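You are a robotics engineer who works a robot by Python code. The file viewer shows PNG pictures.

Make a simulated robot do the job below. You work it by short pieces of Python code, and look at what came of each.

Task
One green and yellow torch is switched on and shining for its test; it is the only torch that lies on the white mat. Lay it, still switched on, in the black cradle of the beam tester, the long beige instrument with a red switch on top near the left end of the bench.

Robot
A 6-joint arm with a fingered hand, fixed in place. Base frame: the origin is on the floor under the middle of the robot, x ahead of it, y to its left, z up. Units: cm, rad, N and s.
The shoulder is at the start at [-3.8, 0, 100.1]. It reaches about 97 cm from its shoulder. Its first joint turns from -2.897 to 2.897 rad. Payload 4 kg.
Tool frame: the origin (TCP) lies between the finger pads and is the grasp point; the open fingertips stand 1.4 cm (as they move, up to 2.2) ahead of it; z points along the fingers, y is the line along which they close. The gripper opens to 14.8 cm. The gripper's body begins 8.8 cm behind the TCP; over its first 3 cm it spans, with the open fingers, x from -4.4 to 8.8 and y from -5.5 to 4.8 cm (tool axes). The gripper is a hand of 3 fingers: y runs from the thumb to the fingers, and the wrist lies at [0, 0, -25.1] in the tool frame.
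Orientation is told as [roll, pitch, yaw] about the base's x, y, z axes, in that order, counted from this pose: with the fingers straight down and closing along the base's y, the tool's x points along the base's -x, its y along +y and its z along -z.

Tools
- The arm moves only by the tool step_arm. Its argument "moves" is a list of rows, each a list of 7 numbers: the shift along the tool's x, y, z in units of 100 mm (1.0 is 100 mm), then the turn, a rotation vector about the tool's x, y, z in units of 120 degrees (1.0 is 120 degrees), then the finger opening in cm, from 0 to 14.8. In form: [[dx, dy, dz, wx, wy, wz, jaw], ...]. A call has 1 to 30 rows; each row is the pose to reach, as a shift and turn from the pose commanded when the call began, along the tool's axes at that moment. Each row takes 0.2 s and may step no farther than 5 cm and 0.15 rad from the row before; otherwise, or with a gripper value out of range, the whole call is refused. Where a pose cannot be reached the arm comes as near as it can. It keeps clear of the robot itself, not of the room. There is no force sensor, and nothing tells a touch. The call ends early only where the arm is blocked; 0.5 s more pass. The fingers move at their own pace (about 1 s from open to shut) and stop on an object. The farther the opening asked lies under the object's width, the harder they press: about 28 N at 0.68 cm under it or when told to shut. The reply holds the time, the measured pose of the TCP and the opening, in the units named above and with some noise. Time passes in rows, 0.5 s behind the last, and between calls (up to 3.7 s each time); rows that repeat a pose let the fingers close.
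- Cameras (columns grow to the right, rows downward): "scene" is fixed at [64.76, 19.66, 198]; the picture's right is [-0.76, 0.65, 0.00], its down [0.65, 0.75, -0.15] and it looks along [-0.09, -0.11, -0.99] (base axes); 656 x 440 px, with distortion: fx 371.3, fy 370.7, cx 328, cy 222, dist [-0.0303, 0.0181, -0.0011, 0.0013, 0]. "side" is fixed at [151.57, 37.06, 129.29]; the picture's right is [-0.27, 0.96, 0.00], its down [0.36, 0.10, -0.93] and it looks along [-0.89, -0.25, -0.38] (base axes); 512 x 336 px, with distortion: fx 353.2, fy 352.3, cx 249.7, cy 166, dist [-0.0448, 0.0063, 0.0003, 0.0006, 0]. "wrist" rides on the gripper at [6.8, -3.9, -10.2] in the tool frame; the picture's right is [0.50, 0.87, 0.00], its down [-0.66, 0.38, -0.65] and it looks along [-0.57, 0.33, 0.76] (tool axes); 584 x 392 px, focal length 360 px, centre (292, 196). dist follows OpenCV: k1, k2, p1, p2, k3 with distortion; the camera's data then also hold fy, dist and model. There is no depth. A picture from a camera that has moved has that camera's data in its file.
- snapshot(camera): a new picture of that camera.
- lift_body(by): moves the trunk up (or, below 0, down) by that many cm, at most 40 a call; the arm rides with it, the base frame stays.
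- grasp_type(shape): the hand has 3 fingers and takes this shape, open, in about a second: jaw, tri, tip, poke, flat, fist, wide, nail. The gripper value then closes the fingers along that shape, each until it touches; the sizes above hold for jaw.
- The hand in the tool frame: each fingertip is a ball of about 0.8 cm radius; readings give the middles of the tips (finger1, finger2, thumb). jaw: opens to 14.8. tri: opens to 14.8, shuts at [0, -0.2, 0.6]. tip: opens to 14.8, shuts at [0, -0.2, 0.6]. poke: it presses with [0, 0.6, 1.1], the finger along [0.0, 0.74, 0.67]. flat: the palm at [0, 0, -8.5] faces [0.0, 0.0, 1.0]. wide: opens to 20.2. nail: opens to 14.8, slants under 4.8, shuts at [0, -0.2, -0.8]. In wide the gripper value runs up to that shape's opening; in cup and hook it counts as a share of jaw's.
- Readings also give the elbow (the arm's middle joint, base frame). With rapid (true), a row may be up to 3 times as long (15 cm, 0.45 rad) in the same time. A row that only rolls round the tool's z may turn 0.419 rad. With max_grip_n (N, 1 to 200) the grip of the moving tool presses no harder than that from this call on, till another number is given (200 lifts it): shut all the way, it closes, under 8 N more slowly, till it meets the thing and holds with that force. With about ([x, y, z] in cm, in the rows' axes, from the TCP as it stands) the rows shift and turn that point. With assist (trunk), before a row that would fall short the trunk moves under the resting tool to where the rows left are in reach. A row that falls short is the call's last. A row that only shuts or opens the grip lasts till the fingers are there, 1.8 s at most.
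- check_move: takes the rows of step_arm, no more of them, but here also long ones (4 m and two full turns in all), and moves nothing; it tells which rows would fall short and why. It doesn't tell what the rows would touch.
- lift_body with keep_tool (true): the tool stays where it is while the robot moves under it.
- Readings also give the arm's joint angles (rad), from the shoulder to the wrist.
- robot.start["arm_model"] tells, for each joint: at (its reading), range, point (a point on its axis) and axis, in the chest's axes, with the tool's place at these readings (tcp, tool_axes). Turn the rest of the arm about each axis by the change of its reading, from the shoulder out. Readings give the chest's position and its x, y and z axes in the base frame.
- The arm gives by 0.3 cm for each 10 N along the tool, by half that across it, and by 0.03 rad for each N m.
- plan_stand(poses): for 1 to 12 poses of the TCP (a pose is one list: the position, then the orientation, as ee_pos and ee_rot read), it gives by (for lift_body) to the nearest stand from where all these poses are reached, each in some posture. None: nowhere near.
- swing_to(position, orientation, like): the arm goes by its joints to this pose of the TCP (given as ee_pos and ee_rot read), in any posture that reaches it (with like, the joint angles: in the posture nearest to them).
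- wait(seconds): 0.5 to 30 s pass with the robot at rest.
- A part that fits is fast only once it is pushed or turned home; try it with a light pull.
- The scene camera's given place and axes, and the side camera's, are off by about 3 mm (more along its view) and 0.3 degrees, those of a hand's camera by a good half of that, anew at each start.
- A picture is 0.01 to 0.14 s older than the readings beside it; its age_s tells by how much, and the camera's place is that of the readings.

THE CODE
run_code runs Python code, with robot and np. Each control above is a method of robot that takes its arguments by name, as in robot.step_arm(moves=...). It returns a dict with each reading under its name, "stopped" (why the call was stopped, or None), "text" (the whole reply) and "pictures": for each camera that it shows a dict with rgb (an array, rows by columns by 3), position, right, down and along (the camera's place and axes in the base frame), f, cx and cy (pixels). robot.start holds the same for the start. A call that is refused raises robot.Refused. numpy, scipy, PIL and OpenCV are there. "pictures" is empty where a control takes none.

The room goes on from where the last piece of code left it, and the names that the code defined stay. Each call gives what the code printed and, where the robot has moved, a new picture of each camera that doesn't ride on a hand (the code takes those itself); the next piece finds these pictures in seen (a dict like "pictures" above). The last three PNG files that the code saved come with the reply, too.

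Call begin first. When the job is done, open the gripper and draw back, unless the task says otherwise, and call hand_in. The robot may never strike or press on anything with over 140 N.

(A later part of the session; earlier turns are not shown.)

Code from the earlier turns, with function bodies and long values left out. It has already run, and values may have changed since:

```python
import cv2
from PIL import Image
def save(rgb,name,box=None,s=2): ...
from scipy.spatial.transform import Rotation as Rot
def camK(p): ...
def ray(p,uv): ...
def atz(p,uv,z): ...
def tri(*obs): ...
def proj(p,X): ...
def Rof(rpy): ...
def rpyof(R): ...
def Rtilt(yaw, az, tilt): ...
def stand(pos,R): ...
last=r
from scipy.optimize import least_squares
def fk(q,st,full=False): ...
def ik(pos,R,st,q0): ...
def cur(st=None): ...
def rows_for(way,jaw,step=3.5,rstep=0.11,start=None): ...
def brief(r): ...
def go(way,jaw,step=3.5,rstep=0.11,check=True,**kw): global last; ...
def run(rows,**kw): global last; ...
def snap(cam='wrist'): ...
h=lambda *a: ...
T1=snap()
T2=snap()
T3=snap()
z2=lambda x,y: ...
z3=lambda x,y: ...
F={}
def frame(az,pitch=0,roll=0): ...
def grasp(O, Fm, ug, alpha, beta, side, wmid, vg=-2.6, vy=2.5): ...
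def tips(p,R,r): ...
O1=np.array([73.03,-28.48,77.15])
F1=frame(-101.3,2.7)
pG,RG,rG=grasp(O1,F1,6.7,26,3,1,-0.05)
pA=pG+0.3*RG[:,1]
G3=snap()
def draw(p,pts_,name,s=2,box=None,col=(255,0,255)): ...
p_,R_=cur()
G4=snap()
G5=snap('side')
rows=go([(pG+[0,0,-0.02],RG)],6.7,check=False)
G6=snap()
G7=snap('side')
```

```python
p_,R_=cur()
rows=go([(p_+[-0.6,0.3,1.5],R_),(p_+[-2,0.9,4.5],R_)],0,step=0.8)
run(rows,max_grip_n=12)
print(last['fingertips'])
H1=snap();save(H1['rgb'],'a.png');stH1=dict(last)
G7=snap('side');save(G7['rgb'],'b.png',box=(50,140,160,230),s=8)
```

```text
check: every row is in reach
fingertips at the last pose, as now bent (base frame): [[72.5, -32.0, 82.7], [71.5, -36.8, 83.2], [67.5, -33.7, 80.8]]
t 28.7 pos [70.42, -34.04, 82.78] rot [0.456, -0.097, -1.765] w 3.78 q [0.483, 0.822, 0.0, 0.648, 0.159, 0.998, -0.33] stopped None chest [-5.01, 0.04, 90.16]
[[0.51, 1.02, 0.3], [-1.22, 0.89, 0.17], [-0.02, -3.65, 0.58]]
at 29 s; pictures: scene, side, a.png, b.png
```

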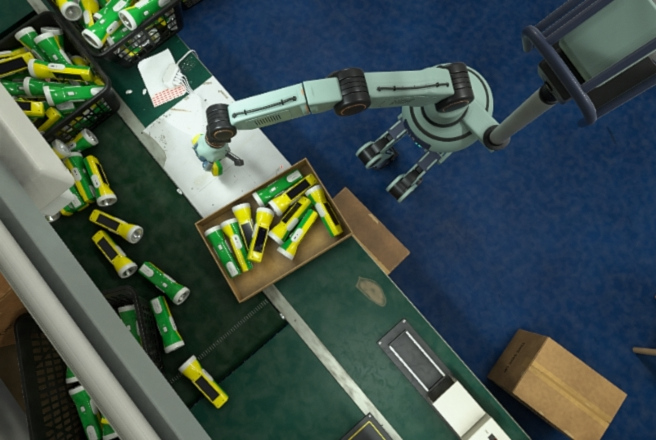

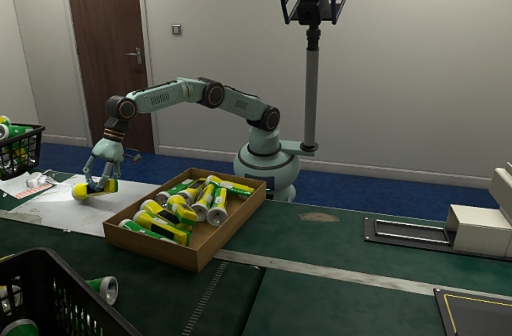

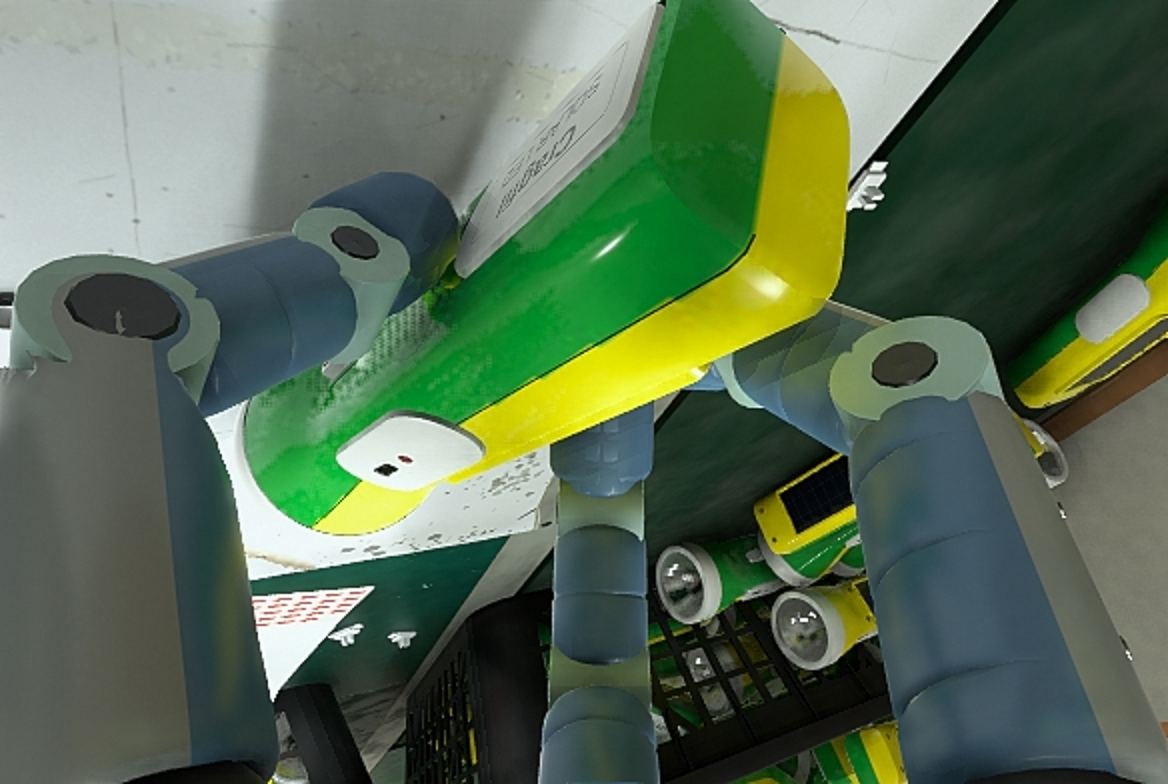

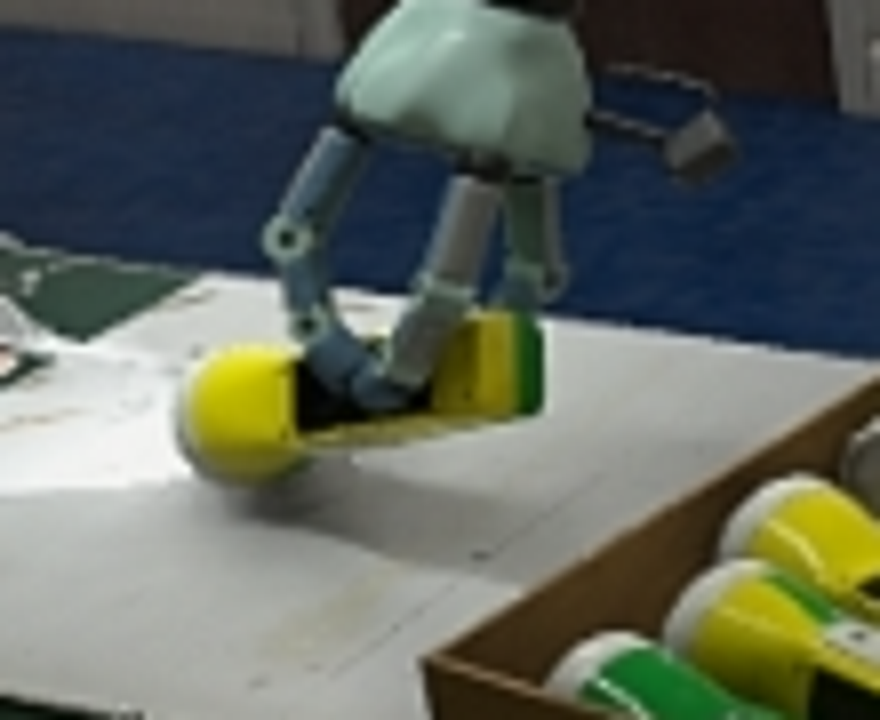

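```python
M={}
M['led']=tri((T1,h(589,129)),(T2,h(626,368)),(T3,h(641,281)),(G3,h(509,359)),(G4,h(494,488)))
M['usb']=tri((T1,h(572,154)),(T2,h(619,386)),(T3,h(612,289)),(G3,h(486,389)),(G4,h(468,517)))
M['seam head']=tri((T2,z2(331,1104)),(T3,z3(215,634)),(G3,h(410,518)),(G4,h(384,650)))
M['seam tail']=tri((T2,z2(678,220)),(T3,z3(1275,318)),(G4,h(871,24)))
M['port tail']=tri((T2,z2(495,678)),(T3,z3(762,457)),(G3,h(558,284)),(G4,h(558,407)))
M['port head']=tri((T2,z2(380,919)),(T3,z3(438,540)),(G3,h(457,421)),(G4,h(443,549)))
M['switch']=tri((T1,h(508,108)),(T2,h(565,359)),(T3,h(586,213)),(G3,h(383,320)),(G4,h(346,435)))
M['zero']=tri((T1,h(539,67)),(T2,h(581,328)),(T3,h(638,204)),(G3,h(427,265)),(G4,h(396,373)))
M['panel tail']=tri((T2,z2(706,398)),(T3,z3(1088,436)),(G3,h(742,113)),(G4,h(794,212)))
M['panel head']=tri((T2,z2(495,856)),(T3,z3(530,578)),(G4,h(526,502)))
for k in ('plate top tail','plate bot tail'): M[k]=F[k]
L={k:(v[0]-O1)@F1 for k,v in M.items()}
for k in M: print(k,L[k],M[k][1])
def fitpose(obs,O,Fm,prior=None):
    def f(x):
        Fx=Rot.from_rotvec(x[3:]).as_matrix()@Fm;Ox=O+x[:3]
        res=[]
        for p,k,uv in obs:
            res+=list(proj(p,Ox+Fx@L[k])[0]-np.array(uv))
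        return np.array(res)
    s=least_squares(f,np.zeros(6))
    Fx=Rot.from_rotvec(s.x[3:]).as_matrix()@Fm
    e=Rot.from_matrix(Fx).as_euler('ZYX',degrees=True)
    print('O',O+s.x[:3],'az,pitch,roll',e[0].round(1),(-e[1]).round(1),e[2].round(1),'res',s.fun.round(1))
    return O+s.x[:3],Fx
Oh,Fh=fitpose([(H1,'led',h(405,460)),(H1,'usb',h(385,469)),(H1,'seam head',h(314,527)),(H1,'seam tail',h(752,238)),(H1,'port tail',h(460,425)),(H1,'port head',h(361,481)),(H1,'plate top tail',h(630,120)),(H1,'plate bot tail',h(660,4)),(H1,'panel tail',h(703,374))],O1+[0,0,7],frame(-101,-25,20))
print('head centre',Oh+Fh@[16.2,0,0])
p_,R_=cur();print((p_+(R_@np.array(last['fingertips']).T).T-Oh)@Fh)
Og,Fg=fitpose([(G6,'led',h(490,505)),(G6,'usb',h(464,533)),(G6,'seam head',h(375,663)),(G6,'seam tail',h(871,48)),(G6,'port tail',h(554,426)),(G6,'port head',h(431,565)),(G6,'switch',h(358,436)),(G6,'panel head',h(523,531))],O1,frame(-101,0,20))
```

```text
led [ 9.53 -0.09  2.17] [0.03 0.03 0.13 0.06 0.09]
usb [10.68 -0.07  2.13] [0.06 0.04 0.12 0.03 0.08]
seam head [15.72 -0.14  2.71] [0.02 0.13 0.03 0.15]
seam tail [ 0.1  -0.01  2.01] [0.02 0.09 0.09]
port tail [ 7.16 -0.03  2.07] [0.07 0.14 0.02 0.08]
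port head [12.05 -0.15  2.06] [0.06 0.13 0.03 0.22]
switch [10.91 -2.08  0.01] [0.06 0.04 0.13 0.05 0.11]
zero [ 9.02 -1.76 -0.01] [0.07 0.06 0.13 0.05 0.1 ]
panel tail [2.57 1.59 1.79] [0.05 0.1  0.04 0.11]
panel head [11.13  1.69  1.59] [0.02 0.12 0.14]
plate top tail [ 0.38 -1.66  1.08] [0.05 0.05]
plate bot tail [ 0.37 -1.67 -1.09] [0.1 0.1]
O [ 70.65 -28.9   83.34] az,pitch,roll -98.7 -17.6 25.6 res [ 0.8 -0.4  1.2  0.8 -2.3  2.  -1.8  4.   0.5 -0.   1.6 -0.7  1.2 -1.8
  0.6 -1.1 -1.4 -2.4]
head centre [ 68.32 -44.17  78.45]
[[ 4.55  1.89  0.19]
 [ 6.11  1.98  0.96]
 [ 5.78 -2.66  0.19]]
O [ 73.19 -28.71  77.26] az,pitch,roll -101.2 2.6 10.7 res [-0.4 -0.1 -0.2  0.5 -1.3  0.2 -0.1  0.1 -0.1  0.2  0.6 -0.8 -0.3  0.5
  2.1 -0.6]
at 29 s; pictures: none, as the robot has not moved
```

```python
for uv in ((470,388),(450,410),(432,364),(388,382),(357,386)):
    print('plug',atz(T2,h(*uv),75.4))
ph,Rh=cur()
Oin=Rh.T@(Oh-ph);Fin=Rh.T@Fh
print(Oin,Fin)
def hand_for(O,Fm):
    R=Fm@Fin.T; return O-R@Oin,R
for O,az,roll in (([70.3,-27,77.3],-95,10),([70,-26.5,77.3],-93,5),([69,-26.5,77.3],-90,5),([69,-26.5,77.3],-90,0)):
    p,R=hand_for(np.array(O),frame(az,2.7,roll))
    q,e=ik(p,R,last,last['joint angles'])
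    print(O,az,roll,p,R[:,2],q,round(e,2),(p+(R@np.array(last['fingertips']).T).T).ravel(),'cam',p+R@[6.8,-3.9,-10.2])
    p,R,r=grasp(np.array(O),frame(az,2.7),7.2,18,0,1,0)
    print('   regrasp',ik(p,R,last,last['joint angles']))
```

```text
plug [ 64.72 -42.4   75.4 ]
plug [ 63.65 -43.87  75.4 ]
plug [ 62.9  -40.35  75.4 ]
plug [ 60.73 -41.22  75.4 ]
plug [ 59.28 -41.23  75.4 ]
[ 5.01 -0.23 -1.28] [[-0.92 -0.13 -0.37]
 [-0.14  0.99 -0.01]
 [ 0.37  0.04 -0.93]]
[70.3, -27, 77.3] -95 10 [ 70.66 -32.05  78.36] [ 0.16 -0.43 -0.89] [ 0.32  1.09  0.    0.21 -0.3   1.31 -0.29] 0.23 [ 71.72 -31.66  78.03  71.55 -33.18  78.88  67.15 -32.53  77.3 ] cam [ 65.25 -21.77  83.89]
   regrasp (array([ 0.5 ,  1.08,  0.  ,  0.21,  0.19,  1.3 , -0.4 ]), np.float64(0.7251004592255313))
[70, -26.5, 77.3] -93 5 [ 70.6  -31.55  78.29] [ 0.1  -0.42 -0.9 ] [ 0.31  1.09  0.    0.21 -0.32  1.35 -0.35] 1.14 [ 71.62 -31.12  77.87  71.57 -32.64  78.72  67.04 -32.13  77.53] cam [ 65.38 -21.47  84.34]
   regrasp (array([ 0.49,  1.08,  0.  ,  0.21,  0.2 ,  1.31, -0.44]), np.float64(0.5999566104571775))
[69, -26.5, 77.3] -90 5 [ 69.87 -31.51  78.29] [ 0.12 -0.41 -0.9 ] [ 0.32  1.09  0.    0.21 -0.3   1.36 -0.4 ] 0.4 [ 70.86 -31.03  77.87  70.89 -32.55  78.72  66.33 -32.27  77.53] cam [ 64.13 -21.71  84.34]
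   regrasp (array([ 0.5 ,  1.08,  0.  ,  0.21,  0.22,  1.33, -0.5 ]), np.float64(0.32256179817943054))
[69, -26.5, 77.3] -90 0 [ 69.93 -31.51  78.21] [ 0.04 -0.41 -0.91] [ 0.31  1.09  0.    0.21 -0.33  1.39 -0.42] 1.63 [ 70.89 -31.04  77.71  70.98 -32.56  78.55  66.34 -32.26  77.76] cam [ 64.78 -21.69  84.74]
   regrasp (array([ 0.5 ,  1.08,  0.  ,  0.21,  0.22,  1.33, -0.5 ]), np.float64(0.32256179817943054))
at 29 s; pictures: none, as the robot has not moved
```

```python
Ot=np.array([71.2,-28.0,77.3])
pa,Ra=hand_for(Ot+[0,0,3.2],frame(-98,-4,14))
pb,Rb=hand_for(Ot+[0,0,0.7],frame(-98,-4,14))
for p,R in ((pa,Ra),(pb,Rb)):
    print(p,ik(p,R,last,last['joint angles']),'cam',p+R@[6.8,-3.9,-10.2])
rows=go([(pa,Ra)],0,step=0.6,rstep=0.04)
rows2=go([(pa,Ra),(pb,Rb)],0,step=0.5,rstep=0.04)
run(rows2,max_grip_n=12)
print(last['fingertips'])
H2=snap();save(H2['rgb'],'a.png')
G7=snap('side');save(G7['rgb'],'b.png',box=(50,140,160,230),s=8)
```

```text
[ 71.22 -33.15  81.03] (array([ 0.38,  1.05,  0.  ,  0.21, -0.17,  1.3 , -0.28]), np.float64(0.7787933308392149)) cam [ 65.86 -23.22  87.2 ]
[ 71.22 -33.15  78.53] (array([ 0.37,  1.08,  0.  ,  0.21, -0.17,  1.28, -0.27]), np.float64(0.4967351508992909)) cam [ 65.86 -23.22  84.7 ]
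check: would fall short: row 7, 8 (row 7: the arm is stretched; short by 0.5 cm and 0.07 rad; the last pose is in reach with the trunk moved by 25.0 cm; with assist the robot looks for a place from which the rows are in reach)
fingertips at the last pose, as now bent (base frame): [[72.3, -32.9, 80.9], [72.0, -34.4, 81.5], [67.8, -33.4, 79.7]]
check: would fall short: row 7, 8, 9, 10, 11, 12, 13 (row 7: the arm is stretched; short by 0.5 cm and 0.07 rad; no clear posture reaches the last pose from here; it does with the tool turned by [-0.017, -0.244, 0.087] rad about the base axes; with assist the robot looks for a place from which the rows are in reach)
fingertips at the last pose, as now bent (base frame): [[72.3, -32.9, 78.4], [72.0, -34.4, 79.0], [67.8, -33.4, 77.2]]
t 31.2 pos [70.86, -33.44, 81.86] rot [0.339, -0.244, -1.721] w 3.82 q [0.417, 1.044, 0.0, 0.209, -0.051, 1.279, -0.278] stopped None chest [-5.05, 0.0, 90.48]
[[0.57, 0.71, 0.3], [-1.33, 0.7, 0.21], [-0.06, -3.69, 0.57]]
at 31 s; pictures: scene, side, a.png, b.png
```

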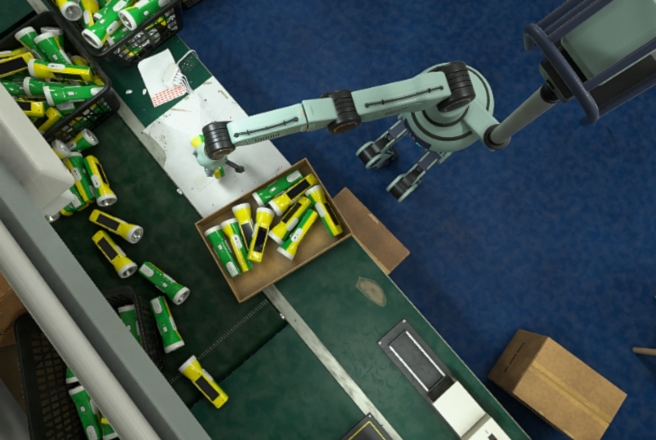

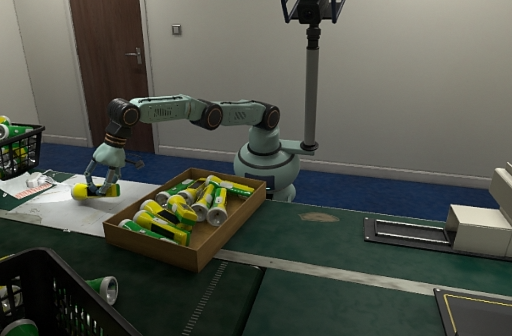

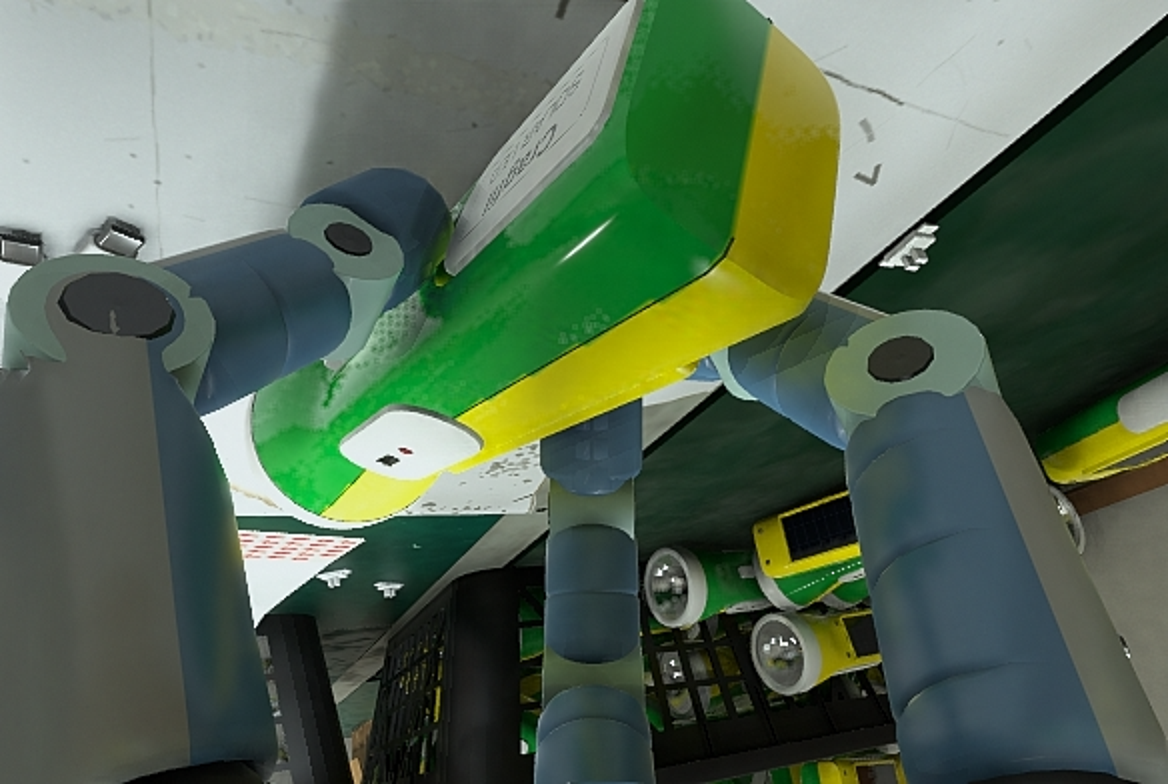

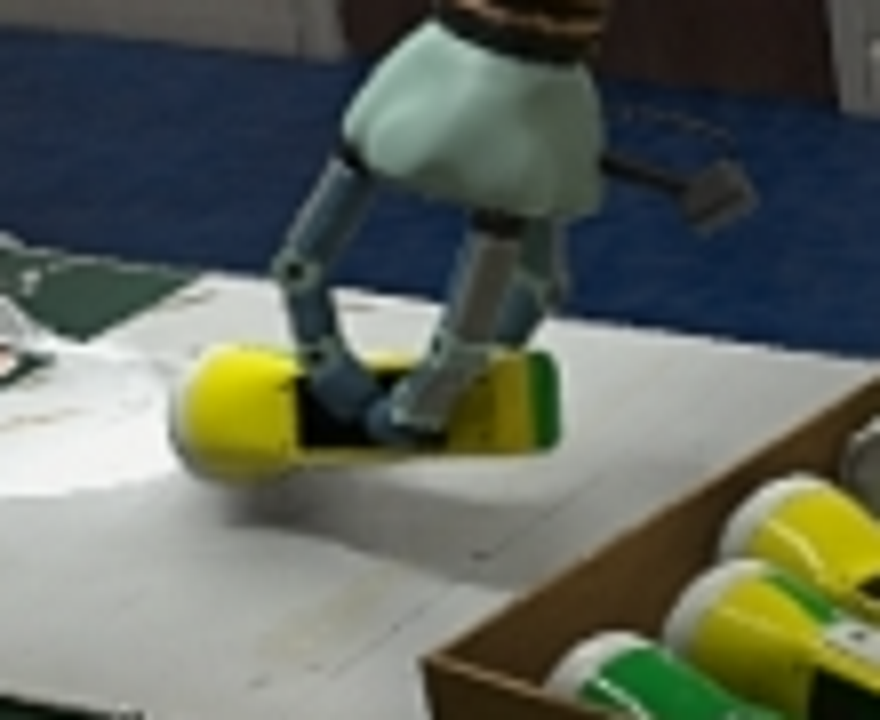

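```python
print(last['text'])
def safe(way,jaw,step=3.5,rstep=0.11,**kw):
    rows=rows_for(way,jaw,step,rstep);assert len(rows)<=30,len(rows)
    c=robot.check_move(moves=rows)
    if 'every row is in reach' not in c['text']:
        raise RuntimeError(c['text'])
    return run(rows,**kw)
p_,R_=cur()
print(p_+[-1.3,0.7,0])
safe([(p_+[-1.3,0.7,0],R_)],0,step=0.6,max_grip_n=12)
print(last['fingertips'])
H3=snap();save(H3['rgb'],'a.png')
```

```text
t: 31.2
ee_pos: [70.86, -33.44, 81.86]
ee_rot: [0.339, -0.244, -1.721]
width: 3.82
shape: jaw
fingertips: [[0.57, 0.71, 0.3], [-1.33, 0.7, 0.21], [-0.06, -3.69, 0.57]]
joint angles: [0.417, 1.044, 0.0, 0.209, -0.051, 1.279, -0.278]
elbow: [31.93, -14.02, 97.6]
out of reach, approached as far as the arm can: row 6 (row 6: the arm is stretched; short by 0.4 cm and 0.052 rad)
joints allow a turn about the tool's z of: [3.142, -2.618]
trunk travel left (down, up): [-5.0, 26.7]
chest position: [-5.05, 0.0, 90.48]
chest axes: [[0.972, 0.0, -0.2352], [0.0, 1.0, 0.0001], [0.2352, -0.0001, 0.972]]
[ 69.56 -32.74  81.86]
t 32.3 pos [69.49, -32.7, 81.83] rot [0.339, -0.244, -1.719] w 3.73 q [0.414, 0.84, 0.0, 0.623, -0.058, 1.073, -0.262] stopped None chest [-5.03, -0.07, 90.39]
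[[0.54, 0.76, 0.41], [-1.39, 0.66, 0.25], [-0.06, -3.69, 0.57]]
at 32 s; pictures: scene, side, a.png
```

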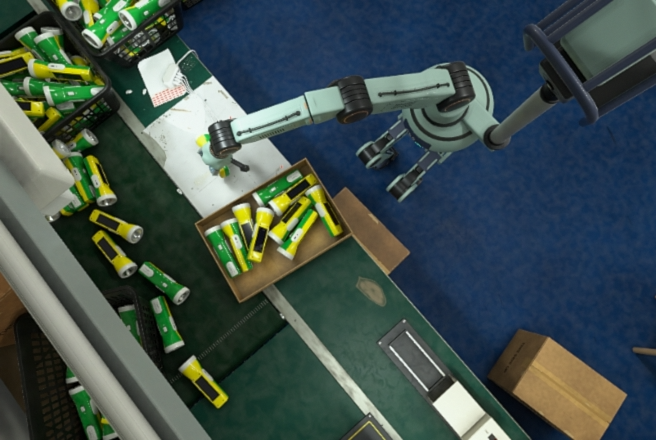

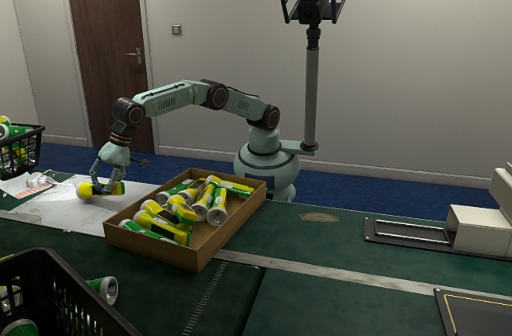

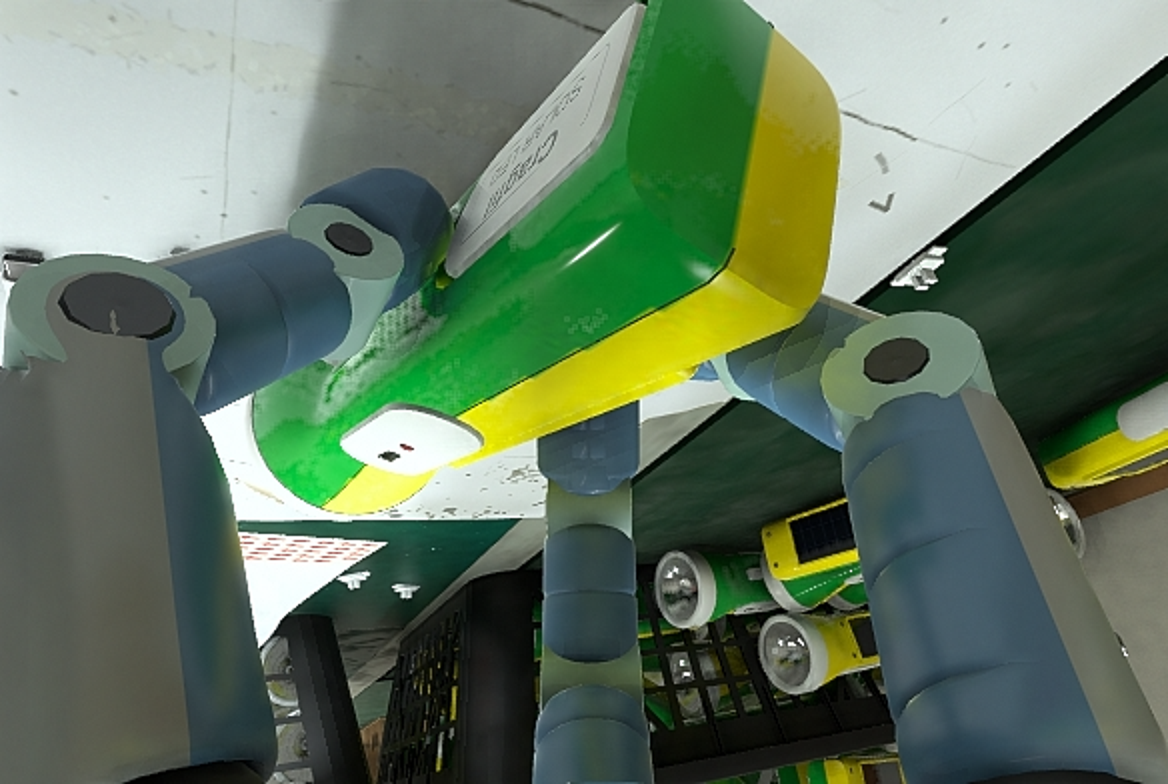

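```python
Oh,Fh=fitpose([(H3,'led',h(406,447)),(H3,'usb',h(389,456)),(H3,'seam head',h(321,510)),(H3,'seam tail',h(733,252)),(H3,'port tail',h(455,416)),(H3,'port head',h(366,466)),(H3,'plate top tail',h(610,124)),(H3,'plate bot tail',h(641,5)),(H3,'panel tail',h(696,371))],O1+[0,0,7],frame(-101,-25,20))
print('head centre',Oh+Fh@[16.2,0,0])
p_,R_=cur();tp=p_+(R_@np.array(last['fingertips']).T).T;print((tp-Oh)@Fh,tp)
```

```text
O [ 69.24 -27.66  81.74] az,pitch,roll -97.3 -11.5 16.9 res [ 0.7  0.4  0.4  0.7 -1.6  1.4 -1.7  1.8  1.6  0.5  1.1 -0.4  1.2  1.
  1.6 -2.6 -3.1 -2.2]
head centre [ 67.23 -43.41  78.5 ]
[[ 4.43  1.89  0.19]
 [ 6.12  1.98  1.14]
 [ 5.59 -2.45  0.22]] [[ 70.41 -32.34  81.57]
 [ 69.99 -34.14  82.15]
 [ 66.16 -32.69  80.13]]
at 32 s; pictures: none, as the robot has not moved
```

```python
p_,R_=cur()
Rn=Rot.from_euler('z',5,degrees=True).as_matrix()@R_
safe([(p_+[0.5,0,0],Rn),(p_+[0.5,0,-3.1],Rn)],0,step=0.4,rstep=0.03,max_grip_n=12)
print(last['fingertips'])
H4=snap();save(H4['rgb'],'a.png')
G7=snap('side');save(G7['rgb'],'b.png',box=(50,140,160,230),s=8)
```

```text
t 35.6 pos [70.01, -32.95, 78.64] rot [0.338, -0.244, -1.631] w 3.73 q [0.422, 0.866, 0.0, 0.661, -0.014, 0.997, -0.368] stopped None chest [-5.04, -0.06, 90.39]
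[[0.73, 0.78, 0.53], [-1.39, 0.66, 0.25], [-0.06, -3.69, 0.57]]
at 36 s; pictures: scene, side, a.png, b.png
```

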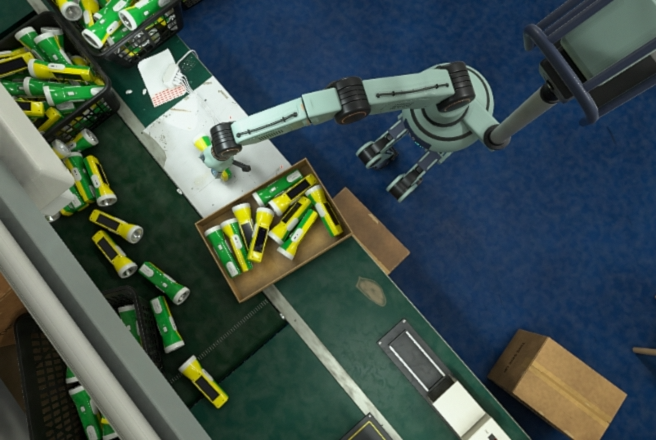

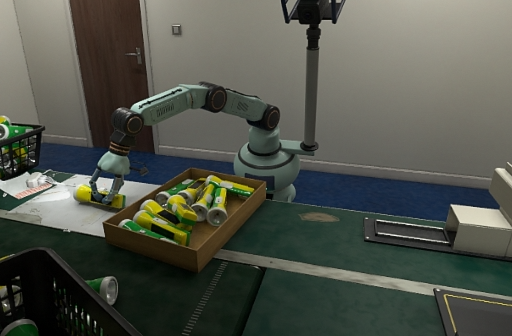

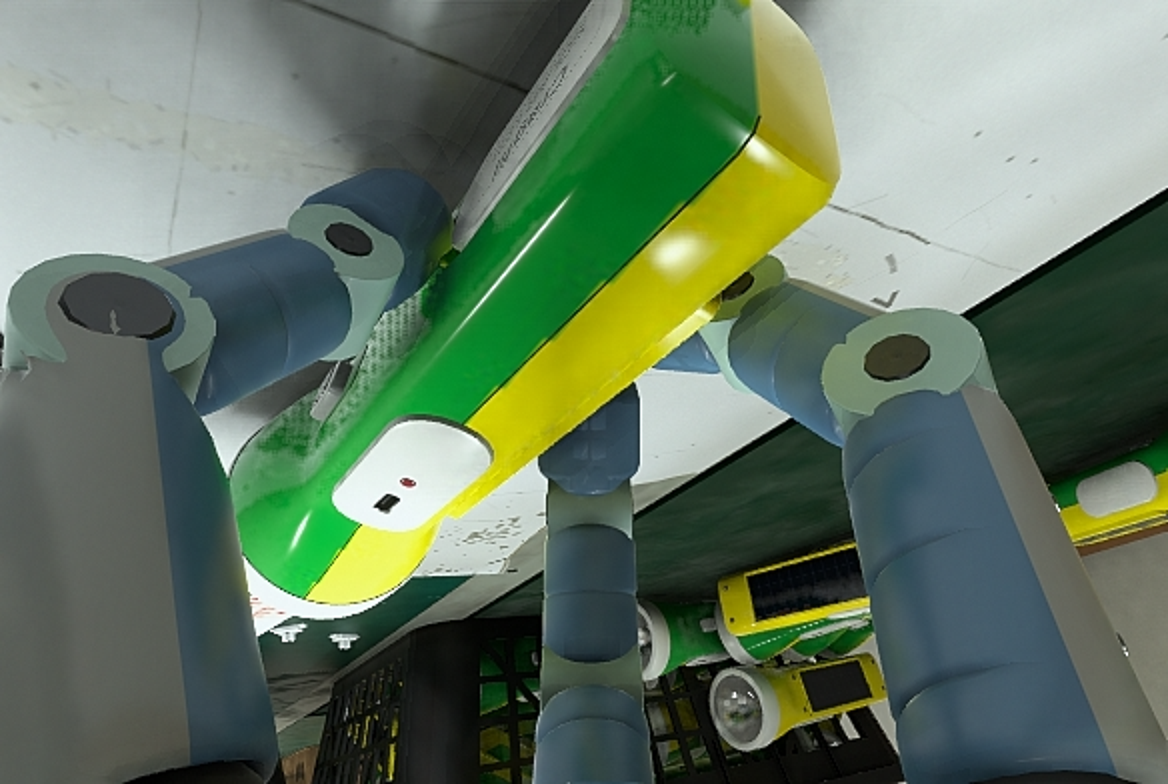

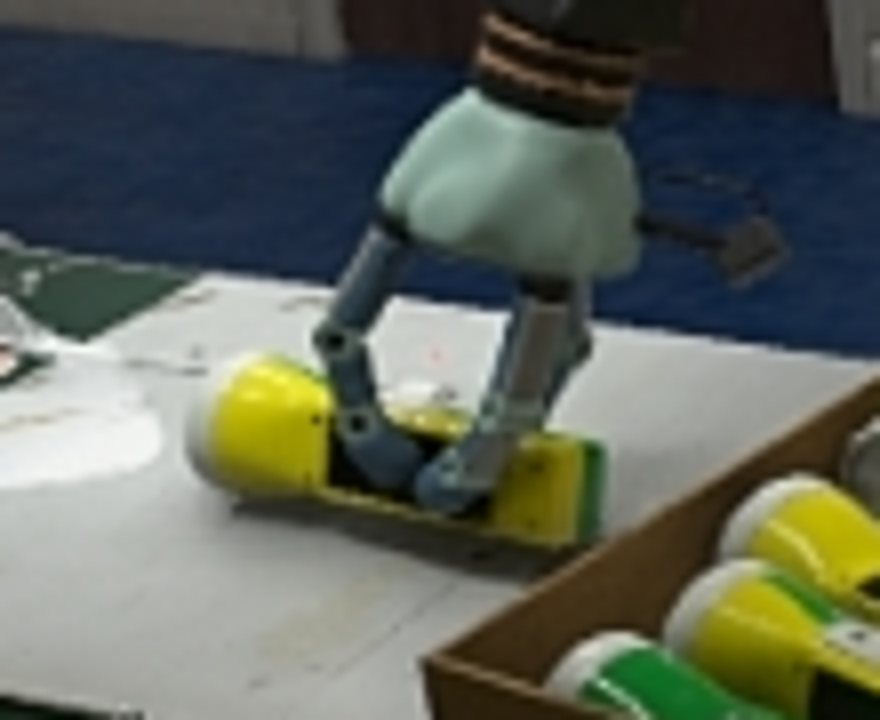

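```python
Oh,Fh=fitpose([(H4,'led',h(408,482)),(H4,'usb',h(387,503)),(H4,'seam head',h(307,597)),(H4,'seam tail',h(757,125)),(H4,'port tail',h(465,425)),(H4,'port head',h(361,526)),(H4,'plate top tail',h(617,38)),(H4,'switch',h(328,390)),(H4,'panel head',h(455,519))],O1,frame(-92,0,20))
print('head centre',Oh+Fh@[16.2,0,0])
p_,R_=cur();tp=p_+(R_@np.array(last['fingertips']).T).T;print((tp-Oh)@Fh,tp)
```

```text
O [ 69.63 -27.66  77.34] az,pitch,roll -94.4 2.5 18.6 res [ 0.6  0.1  0.7  0.2 -1.4  1.6 -3.8  4.3  0.7 -0.4  0.9 -1.4  2.7 -4.5
 -1.7  1.   2.  -0.7]
head centre [ 68.39 -43.79  78.04]
[[ 4.62  1.82  0.11]
 [ 6.66  1.86  0.78]
 [ 5.76 -2.58  0.18]] [[ 70.96 -32.36  78.23]
 [ 70.63 -34.34  78.96]
 [ 66.69 -33.23  76.95]]
at 36 s; pictures: none, as the robot has not moved
```

```python
run([[0,0,0,0,0,0,j] for j in (4.3,5.0,5.7,6.4,7.1,7.8)])
print(last['fingertips'])
H5=snap();save(H5['rgb'],'a.png')
G7=snap('side');save(G7['rgb'],'b.png',box=(50,140,160,230),s=8)
```

```text
t 38.8 pos [70.0, -32.95, 78.62] rot [0.339, -0.241, -1.632] w 7.77 q [0.422, 0.866, 0.0, 0.66, -0.01, 0.998, -0.37] stopped None chest [-5.04, -0.06, 90.39]
[[3.99, 2.33, 0.59], [-4.03, 2.26, 0.53], [0.02, -4.63, 0.58]]
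at 39 s; pictures: scene, side, a.png, b.png
```

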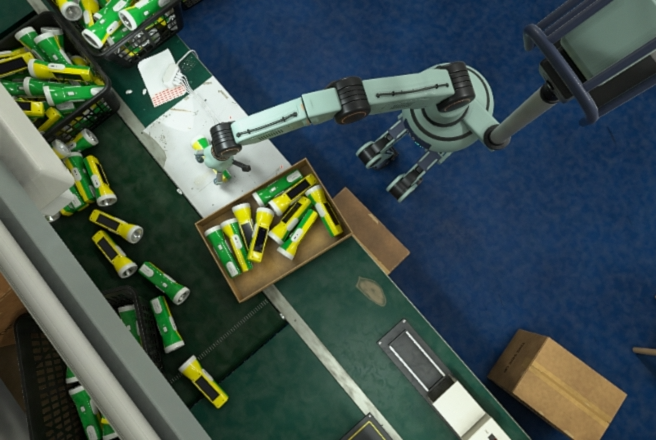

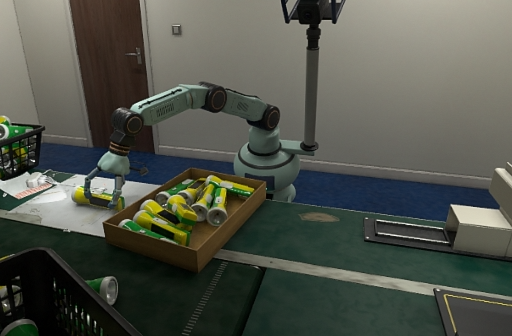

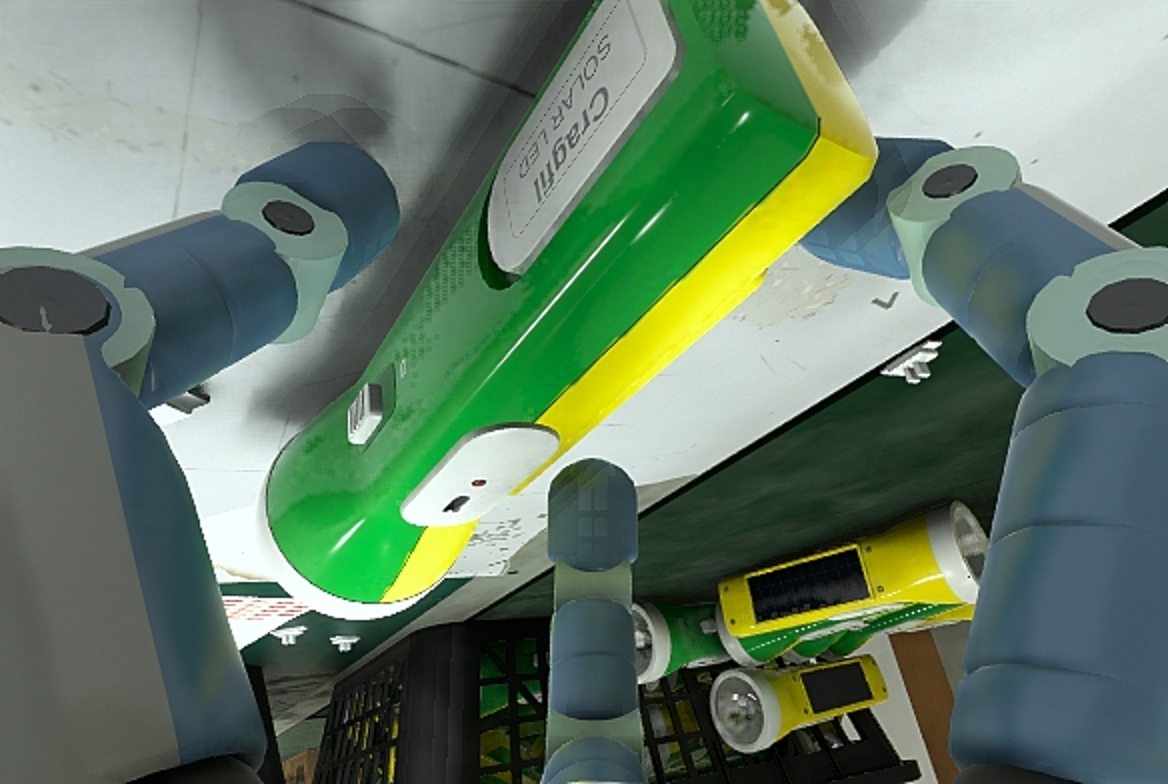

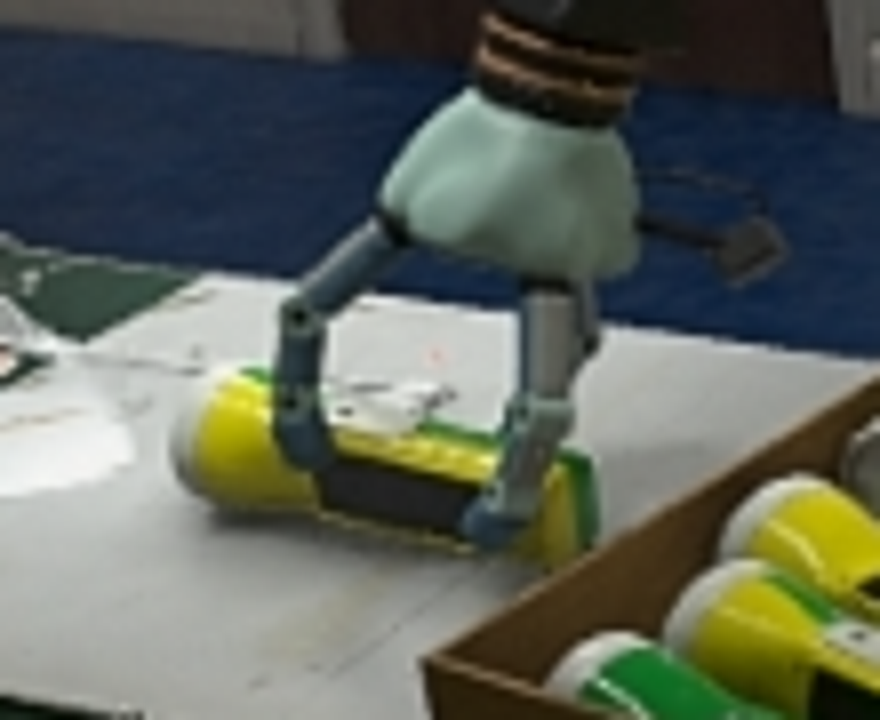

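```python
O2,F2=fitpose([(H5,'led',h(479,483)),(H5,'usb',h(457,503)),(H5,'seam head',h(382,602)),(H5,'seam tail',h(819,128)),(H5,'port tail',h(536,423)),(H5,'port head',h(428,526)),(H5,'plate top tail',h(683,45)),(H5,'switch',h(360,414)),(H5,'zero',h(403,367)),(H5,'panel head',h(514,495)),(H5,'panel tail',h(767,274))],O1,frame(-92,0,0))
az2=np.degrees(np.arctan2(F2[1,0],F2[0,0]));F2=frame(az2,2.7)
for al in (18,20,22,24):
    for be in (0,4,8):
        p,R,r=grasp(O2,F2,7.4,al,be,1,-0.1)
        q,e=ik(p,R,last,last['joint angles'])
        print(al,be,p,round(r,2),'elbow',round(q[3],2),'err',round(e,2),((tips(p,R,r)-O2)@F2).ravel())
```

```text
O [ 69.77 -27.51  76.95] az,pitch,roll -92.1 3.5 0.7 res [ 0.2 -0.5  0.2  0.3 -1.5  0.7  1.   0.   0.  -0.5  0.9 -0.5 -0.8  0.
 -0.4 -0.3  0.2  0.6  1.2 -0.3 -0.9  0.5]
18 0 [ 70.12 -34.89  78.05] 3.57 elbow 0.21 err 0.81 [ 4.3   2.5   0.73 10.5   2.5   0.73  7.4  -2.6  -0.93]
18 4 [ 70.12 -34.83  78.04] 3.57 elbow 0.21 err 0.36 [ 4.25  2.5   0.51 10.43  2.5   0.94  7.46 -2.6  -0.93]
18 8 [ 70.12 -34.77  78.03] 3.57 elbow 0.34 err 0.0 [ 4.22  2.5   0.29 10.35  2.5   1.15  7.52 -2.6  -0.92]
20 0 [ 70.1  -34.88  78.07] 3.62 elbow 0.21 err 0.32 [ 4.27  2.5   0.83 10.53  2.5   0.83  7.4  -2.6  -1.03]
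20 4 [ 70.1  -34.82  78.07] 3.62 elbow 0.37 err 0.0 [ 4.21  2.5   0.61 10.46  2.5   1.04  7.46 -2.6  -1.03]
20 8 [ 70.1  -34.76  78.06] 3.62 elbow 0.53 err 0.0 [ 4.17  2.5   0.38 10.37  2.5   1.26  7.53 -2.6  -1.02]
22 0 [ 70.08 -34.88  78.1 ] 3.67 elbow 0.39 err 0.0 [ 4.22  2.5   0.93 10.58  2.5   0.93  7.4  -2.6  -1.13]
22 4 [ 70.08 -34.82  78.09] 3.67 elbow 0.55 err 0.0 [ 4.16  2.5   0.71 10.5   2.5   1.15  7.47 -2.6  -1.13]
22 8 [ 70.08 -34.76  78.09] 3.67 elbow 0.65 err 0.0 [ 4.11  2.5   0.48 10.4   2.5   1.36  7.54 -2.6  -1.12]
24 0 [ 70.06 -34.88  78.13] 3.72 elbow 0.55 err 0.0 [ 4.18  2.5   1.04 10.62  2.5   1.04  7.4  -2.6  -1.24]
24 4 [ 70.06 -34.82  78.12] 3.72 elbow 0.66 err 0.0 [ 4.11  2.5   0.81 10.54  2.5   1.26  7.48 -2.6  -1.23]
24 8 [ 70.07 -34.75  78.11] 3.72 elbow 0.74 err 0.0 [ 4.05  2.5   0.58 10.43  2.5   1.47  7.56 -2.6  -1.22]
at 39 s; pictures: none, as the robot has not moved
```

```python
O2[2]=77.1
pG,RG,rG=grasp(O2,F2,7.4,21,3,1,0.0)
p_,R_=cur();print((tips(p_,R_,4.65)-O2)@F2)
pA=pG+0.1*RG[:,1];print((tips(pA,RG,4.65)-O2)@F2,tips(pA,RG,4.65)[:,2])
safe([(pA+[0,0,0.1],RG)],7.8,step=0.5,rstep=0.05)
run([[0,0,0,0,0,0,6.8]])
safe([(pG,RG)],6.8)
run([[0,0,0,0,0,0,5.9]],max_grip_n=16);print(last['fingertips'])
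run([[0,0,0,0,0,0,5.2]],max_grip_n=16);print(last['fingertips'])
run([[0,0,0,0,0,0,4.5]],max_grip_n=16);print(last['fingertips'])
last=robot.wait(seconds=1.5);brief(last);print(last['fingertips'])
H6=snap();save(H6['rgb'],'a.png')
G7=snap('side');save(G7['rgb'],'b.png',box=(50,140,160,230),s=8)
```

```text
[[ 1.56  2.91  0.69]
 [ 9.46  2.72  2.24]
 [ 5.79 -3.77 -0.8 ]]
[[ 3.32  3.06  0.98]
 [11.36  3.06  1.4 ]
 [ 7.47 -3.45 -1.3 ]] [78.24 79.04 76.15]
t 40.0 pos [70.21, -34.67, 78.56] rot [0.369, -0.099, -1.606] w 7.77 q [0.499, 0.998, 0.0, 0.4, 0.194, 1.161, -0.492] stopped None chest [-5.04, -0.07, 90.39]
t 40.8 pos [70.23, -34.65, 78.58] rot [0.369, -0.099, -1.606] w 6.67 q [0.499, 0.997, 0.0, 0.403, 0.194, 1.159, -0.494] stopped None chest [-5.04, -0.06, 90.39]
t 41.3 pos [70.0, -34.8, 78.39] rot [0.369, -0.099, -1.606] w 6.66 q [0.501, 0.99, 0.0, 0.429, 0.197, 1.143, -0.499] stopped None chest [-5.04, -0.06, 90.39]
t 42.2 pos [70.02, -34.8, 78.41] rot [0.369, -0.099, -1.606] w 5.85 q [0.501, 0.99, 0.0, 0.428, 0.195, 1.143, -0.499] stopped None chest [-5.04, -0.06, 90.39]
[[3.1, 1.78, 0.56], [-3.05, 1.71, 0.48], [-0.07, -3.7, 0.63]]
t 43.3 pos [70.03, -34.8, 78.36] rot [0.369, -0.099, -1.606] w 4.39 q [0.501, 0.99, 0.0, 0.429, 0.197, 1.141, -0.499] stopped None chest [-5.03, -0.06, 90.39]
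[[1.87, 1.38, 0.38], [-1.9, 1.39, 0.4], [0.04, -3.16, 0.57]]
t 44.0 pos [70.03, -34.81, 78.36] rot [0.369, -0.099, -1.606] w 4.5 q [0.501, 0.99, 0.0, 0.428, 0.195, 1.141, -0.499] stopped None chest [-5.04, -0.06, 90.39]
[[1.86, 1.43, 0.42], [-2.0, 1.53, 0.4], [-0.01, -3.37, 0.58]]
t 45.5 pos [70.03, -34.8, 78.35] rot [0.369, -0.099, -1.606] w 4.45 q [0.501, 0.99, 0.0, 0.428, 0.197, 1.141, -0.499] stopped None chest [-5.04, -0.06, 90.39]
[[1.86, 1.43, 0.42], [-1.87, 1.43, 0.36], [0.03, -3.38, 0.66]]
at 46 s; pictures: scene, side, a.png, b.png
```

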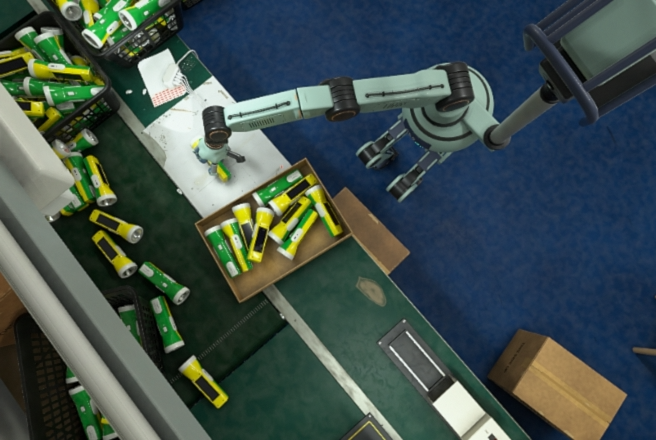

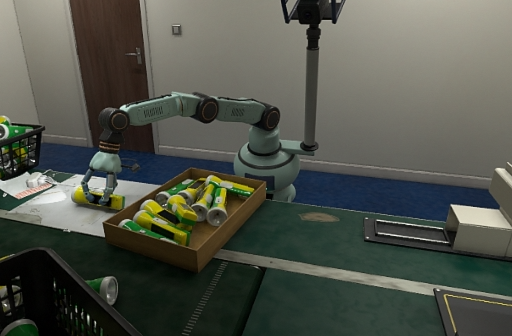

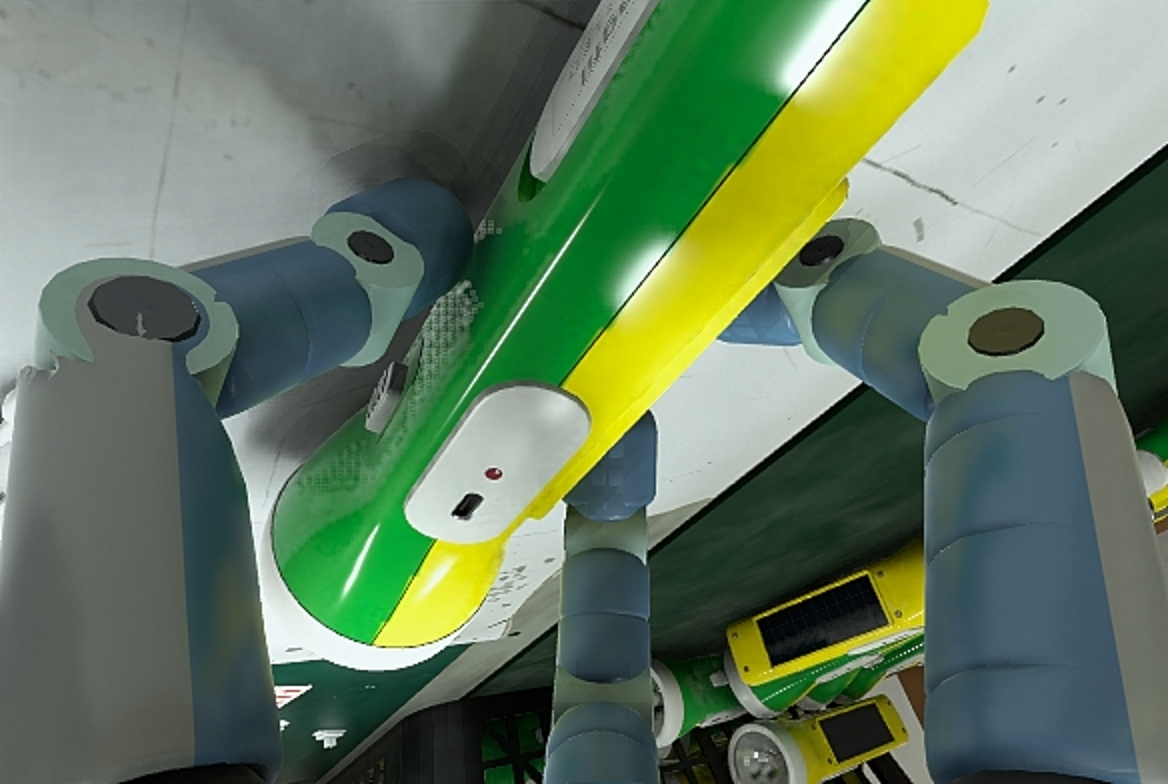

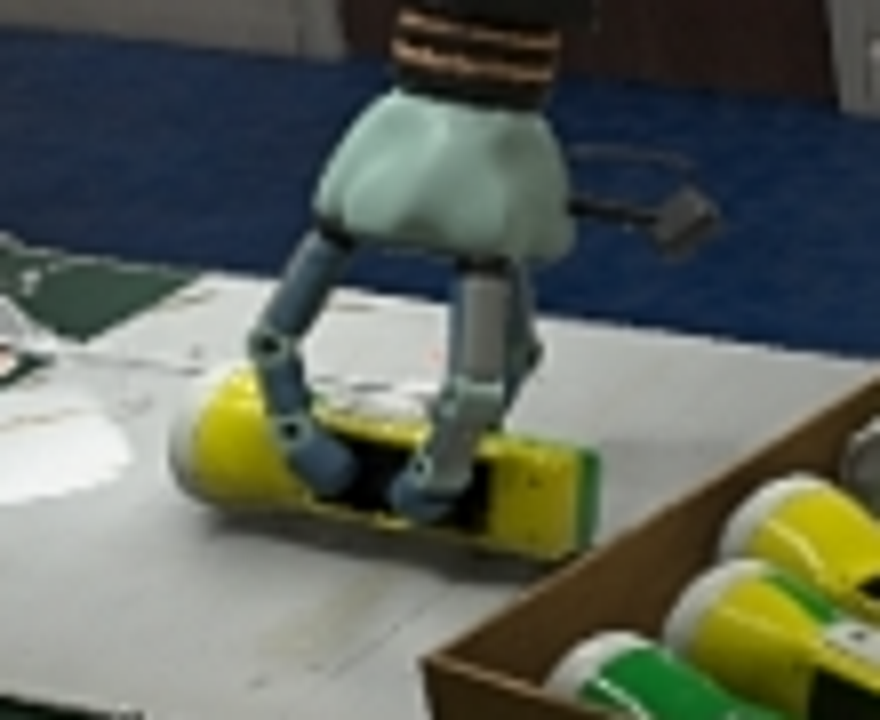

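```python
p_,R_=cur()
safe([(p_+[-0.6,0.3,2.0],R_)],4.5,step=0.5,max_grip_n=16)
print(last['fingertips'])
last=robot.wait(seconds=2);brief(last);print(last['fingertips'])
H7=snap();save(H7['rgb'],'a.png')
G7=snap('side');save(G7['rgb'],'b.png',box=(50,140,160,230),s=8)
```

```text
t 46.9 pos [69.39, -34.81, 80.39] rot [0.371, -0.099, -1.606] w 4.48 q [0.508, 0.929, 0.0, 0.496, 0.202, 1.136, -0.51] stopped None chest [-5.05, -0.06, 90.39]
[[1.78, 1.5, 0.28], [-1.92, 1.42, 0.32], [0.04, -3.31, 0.63]]
t 48.9 pos [69.41, -34.81, 80.35] rot [0.369, -0.099, -1.606] w 4.47 q [0.508, 0.93, 0.0, 0.494, 0.201, 1.136, -0.508] stopped None chest [-5.04, -0.06, 90.39]
[[2.33, 1.41, 0.62], [-2.21, 1.4, 0.63], [0.01, -3.45, 0.65]]
at 49 s; pictures: scene, side, a.png, b.png
```

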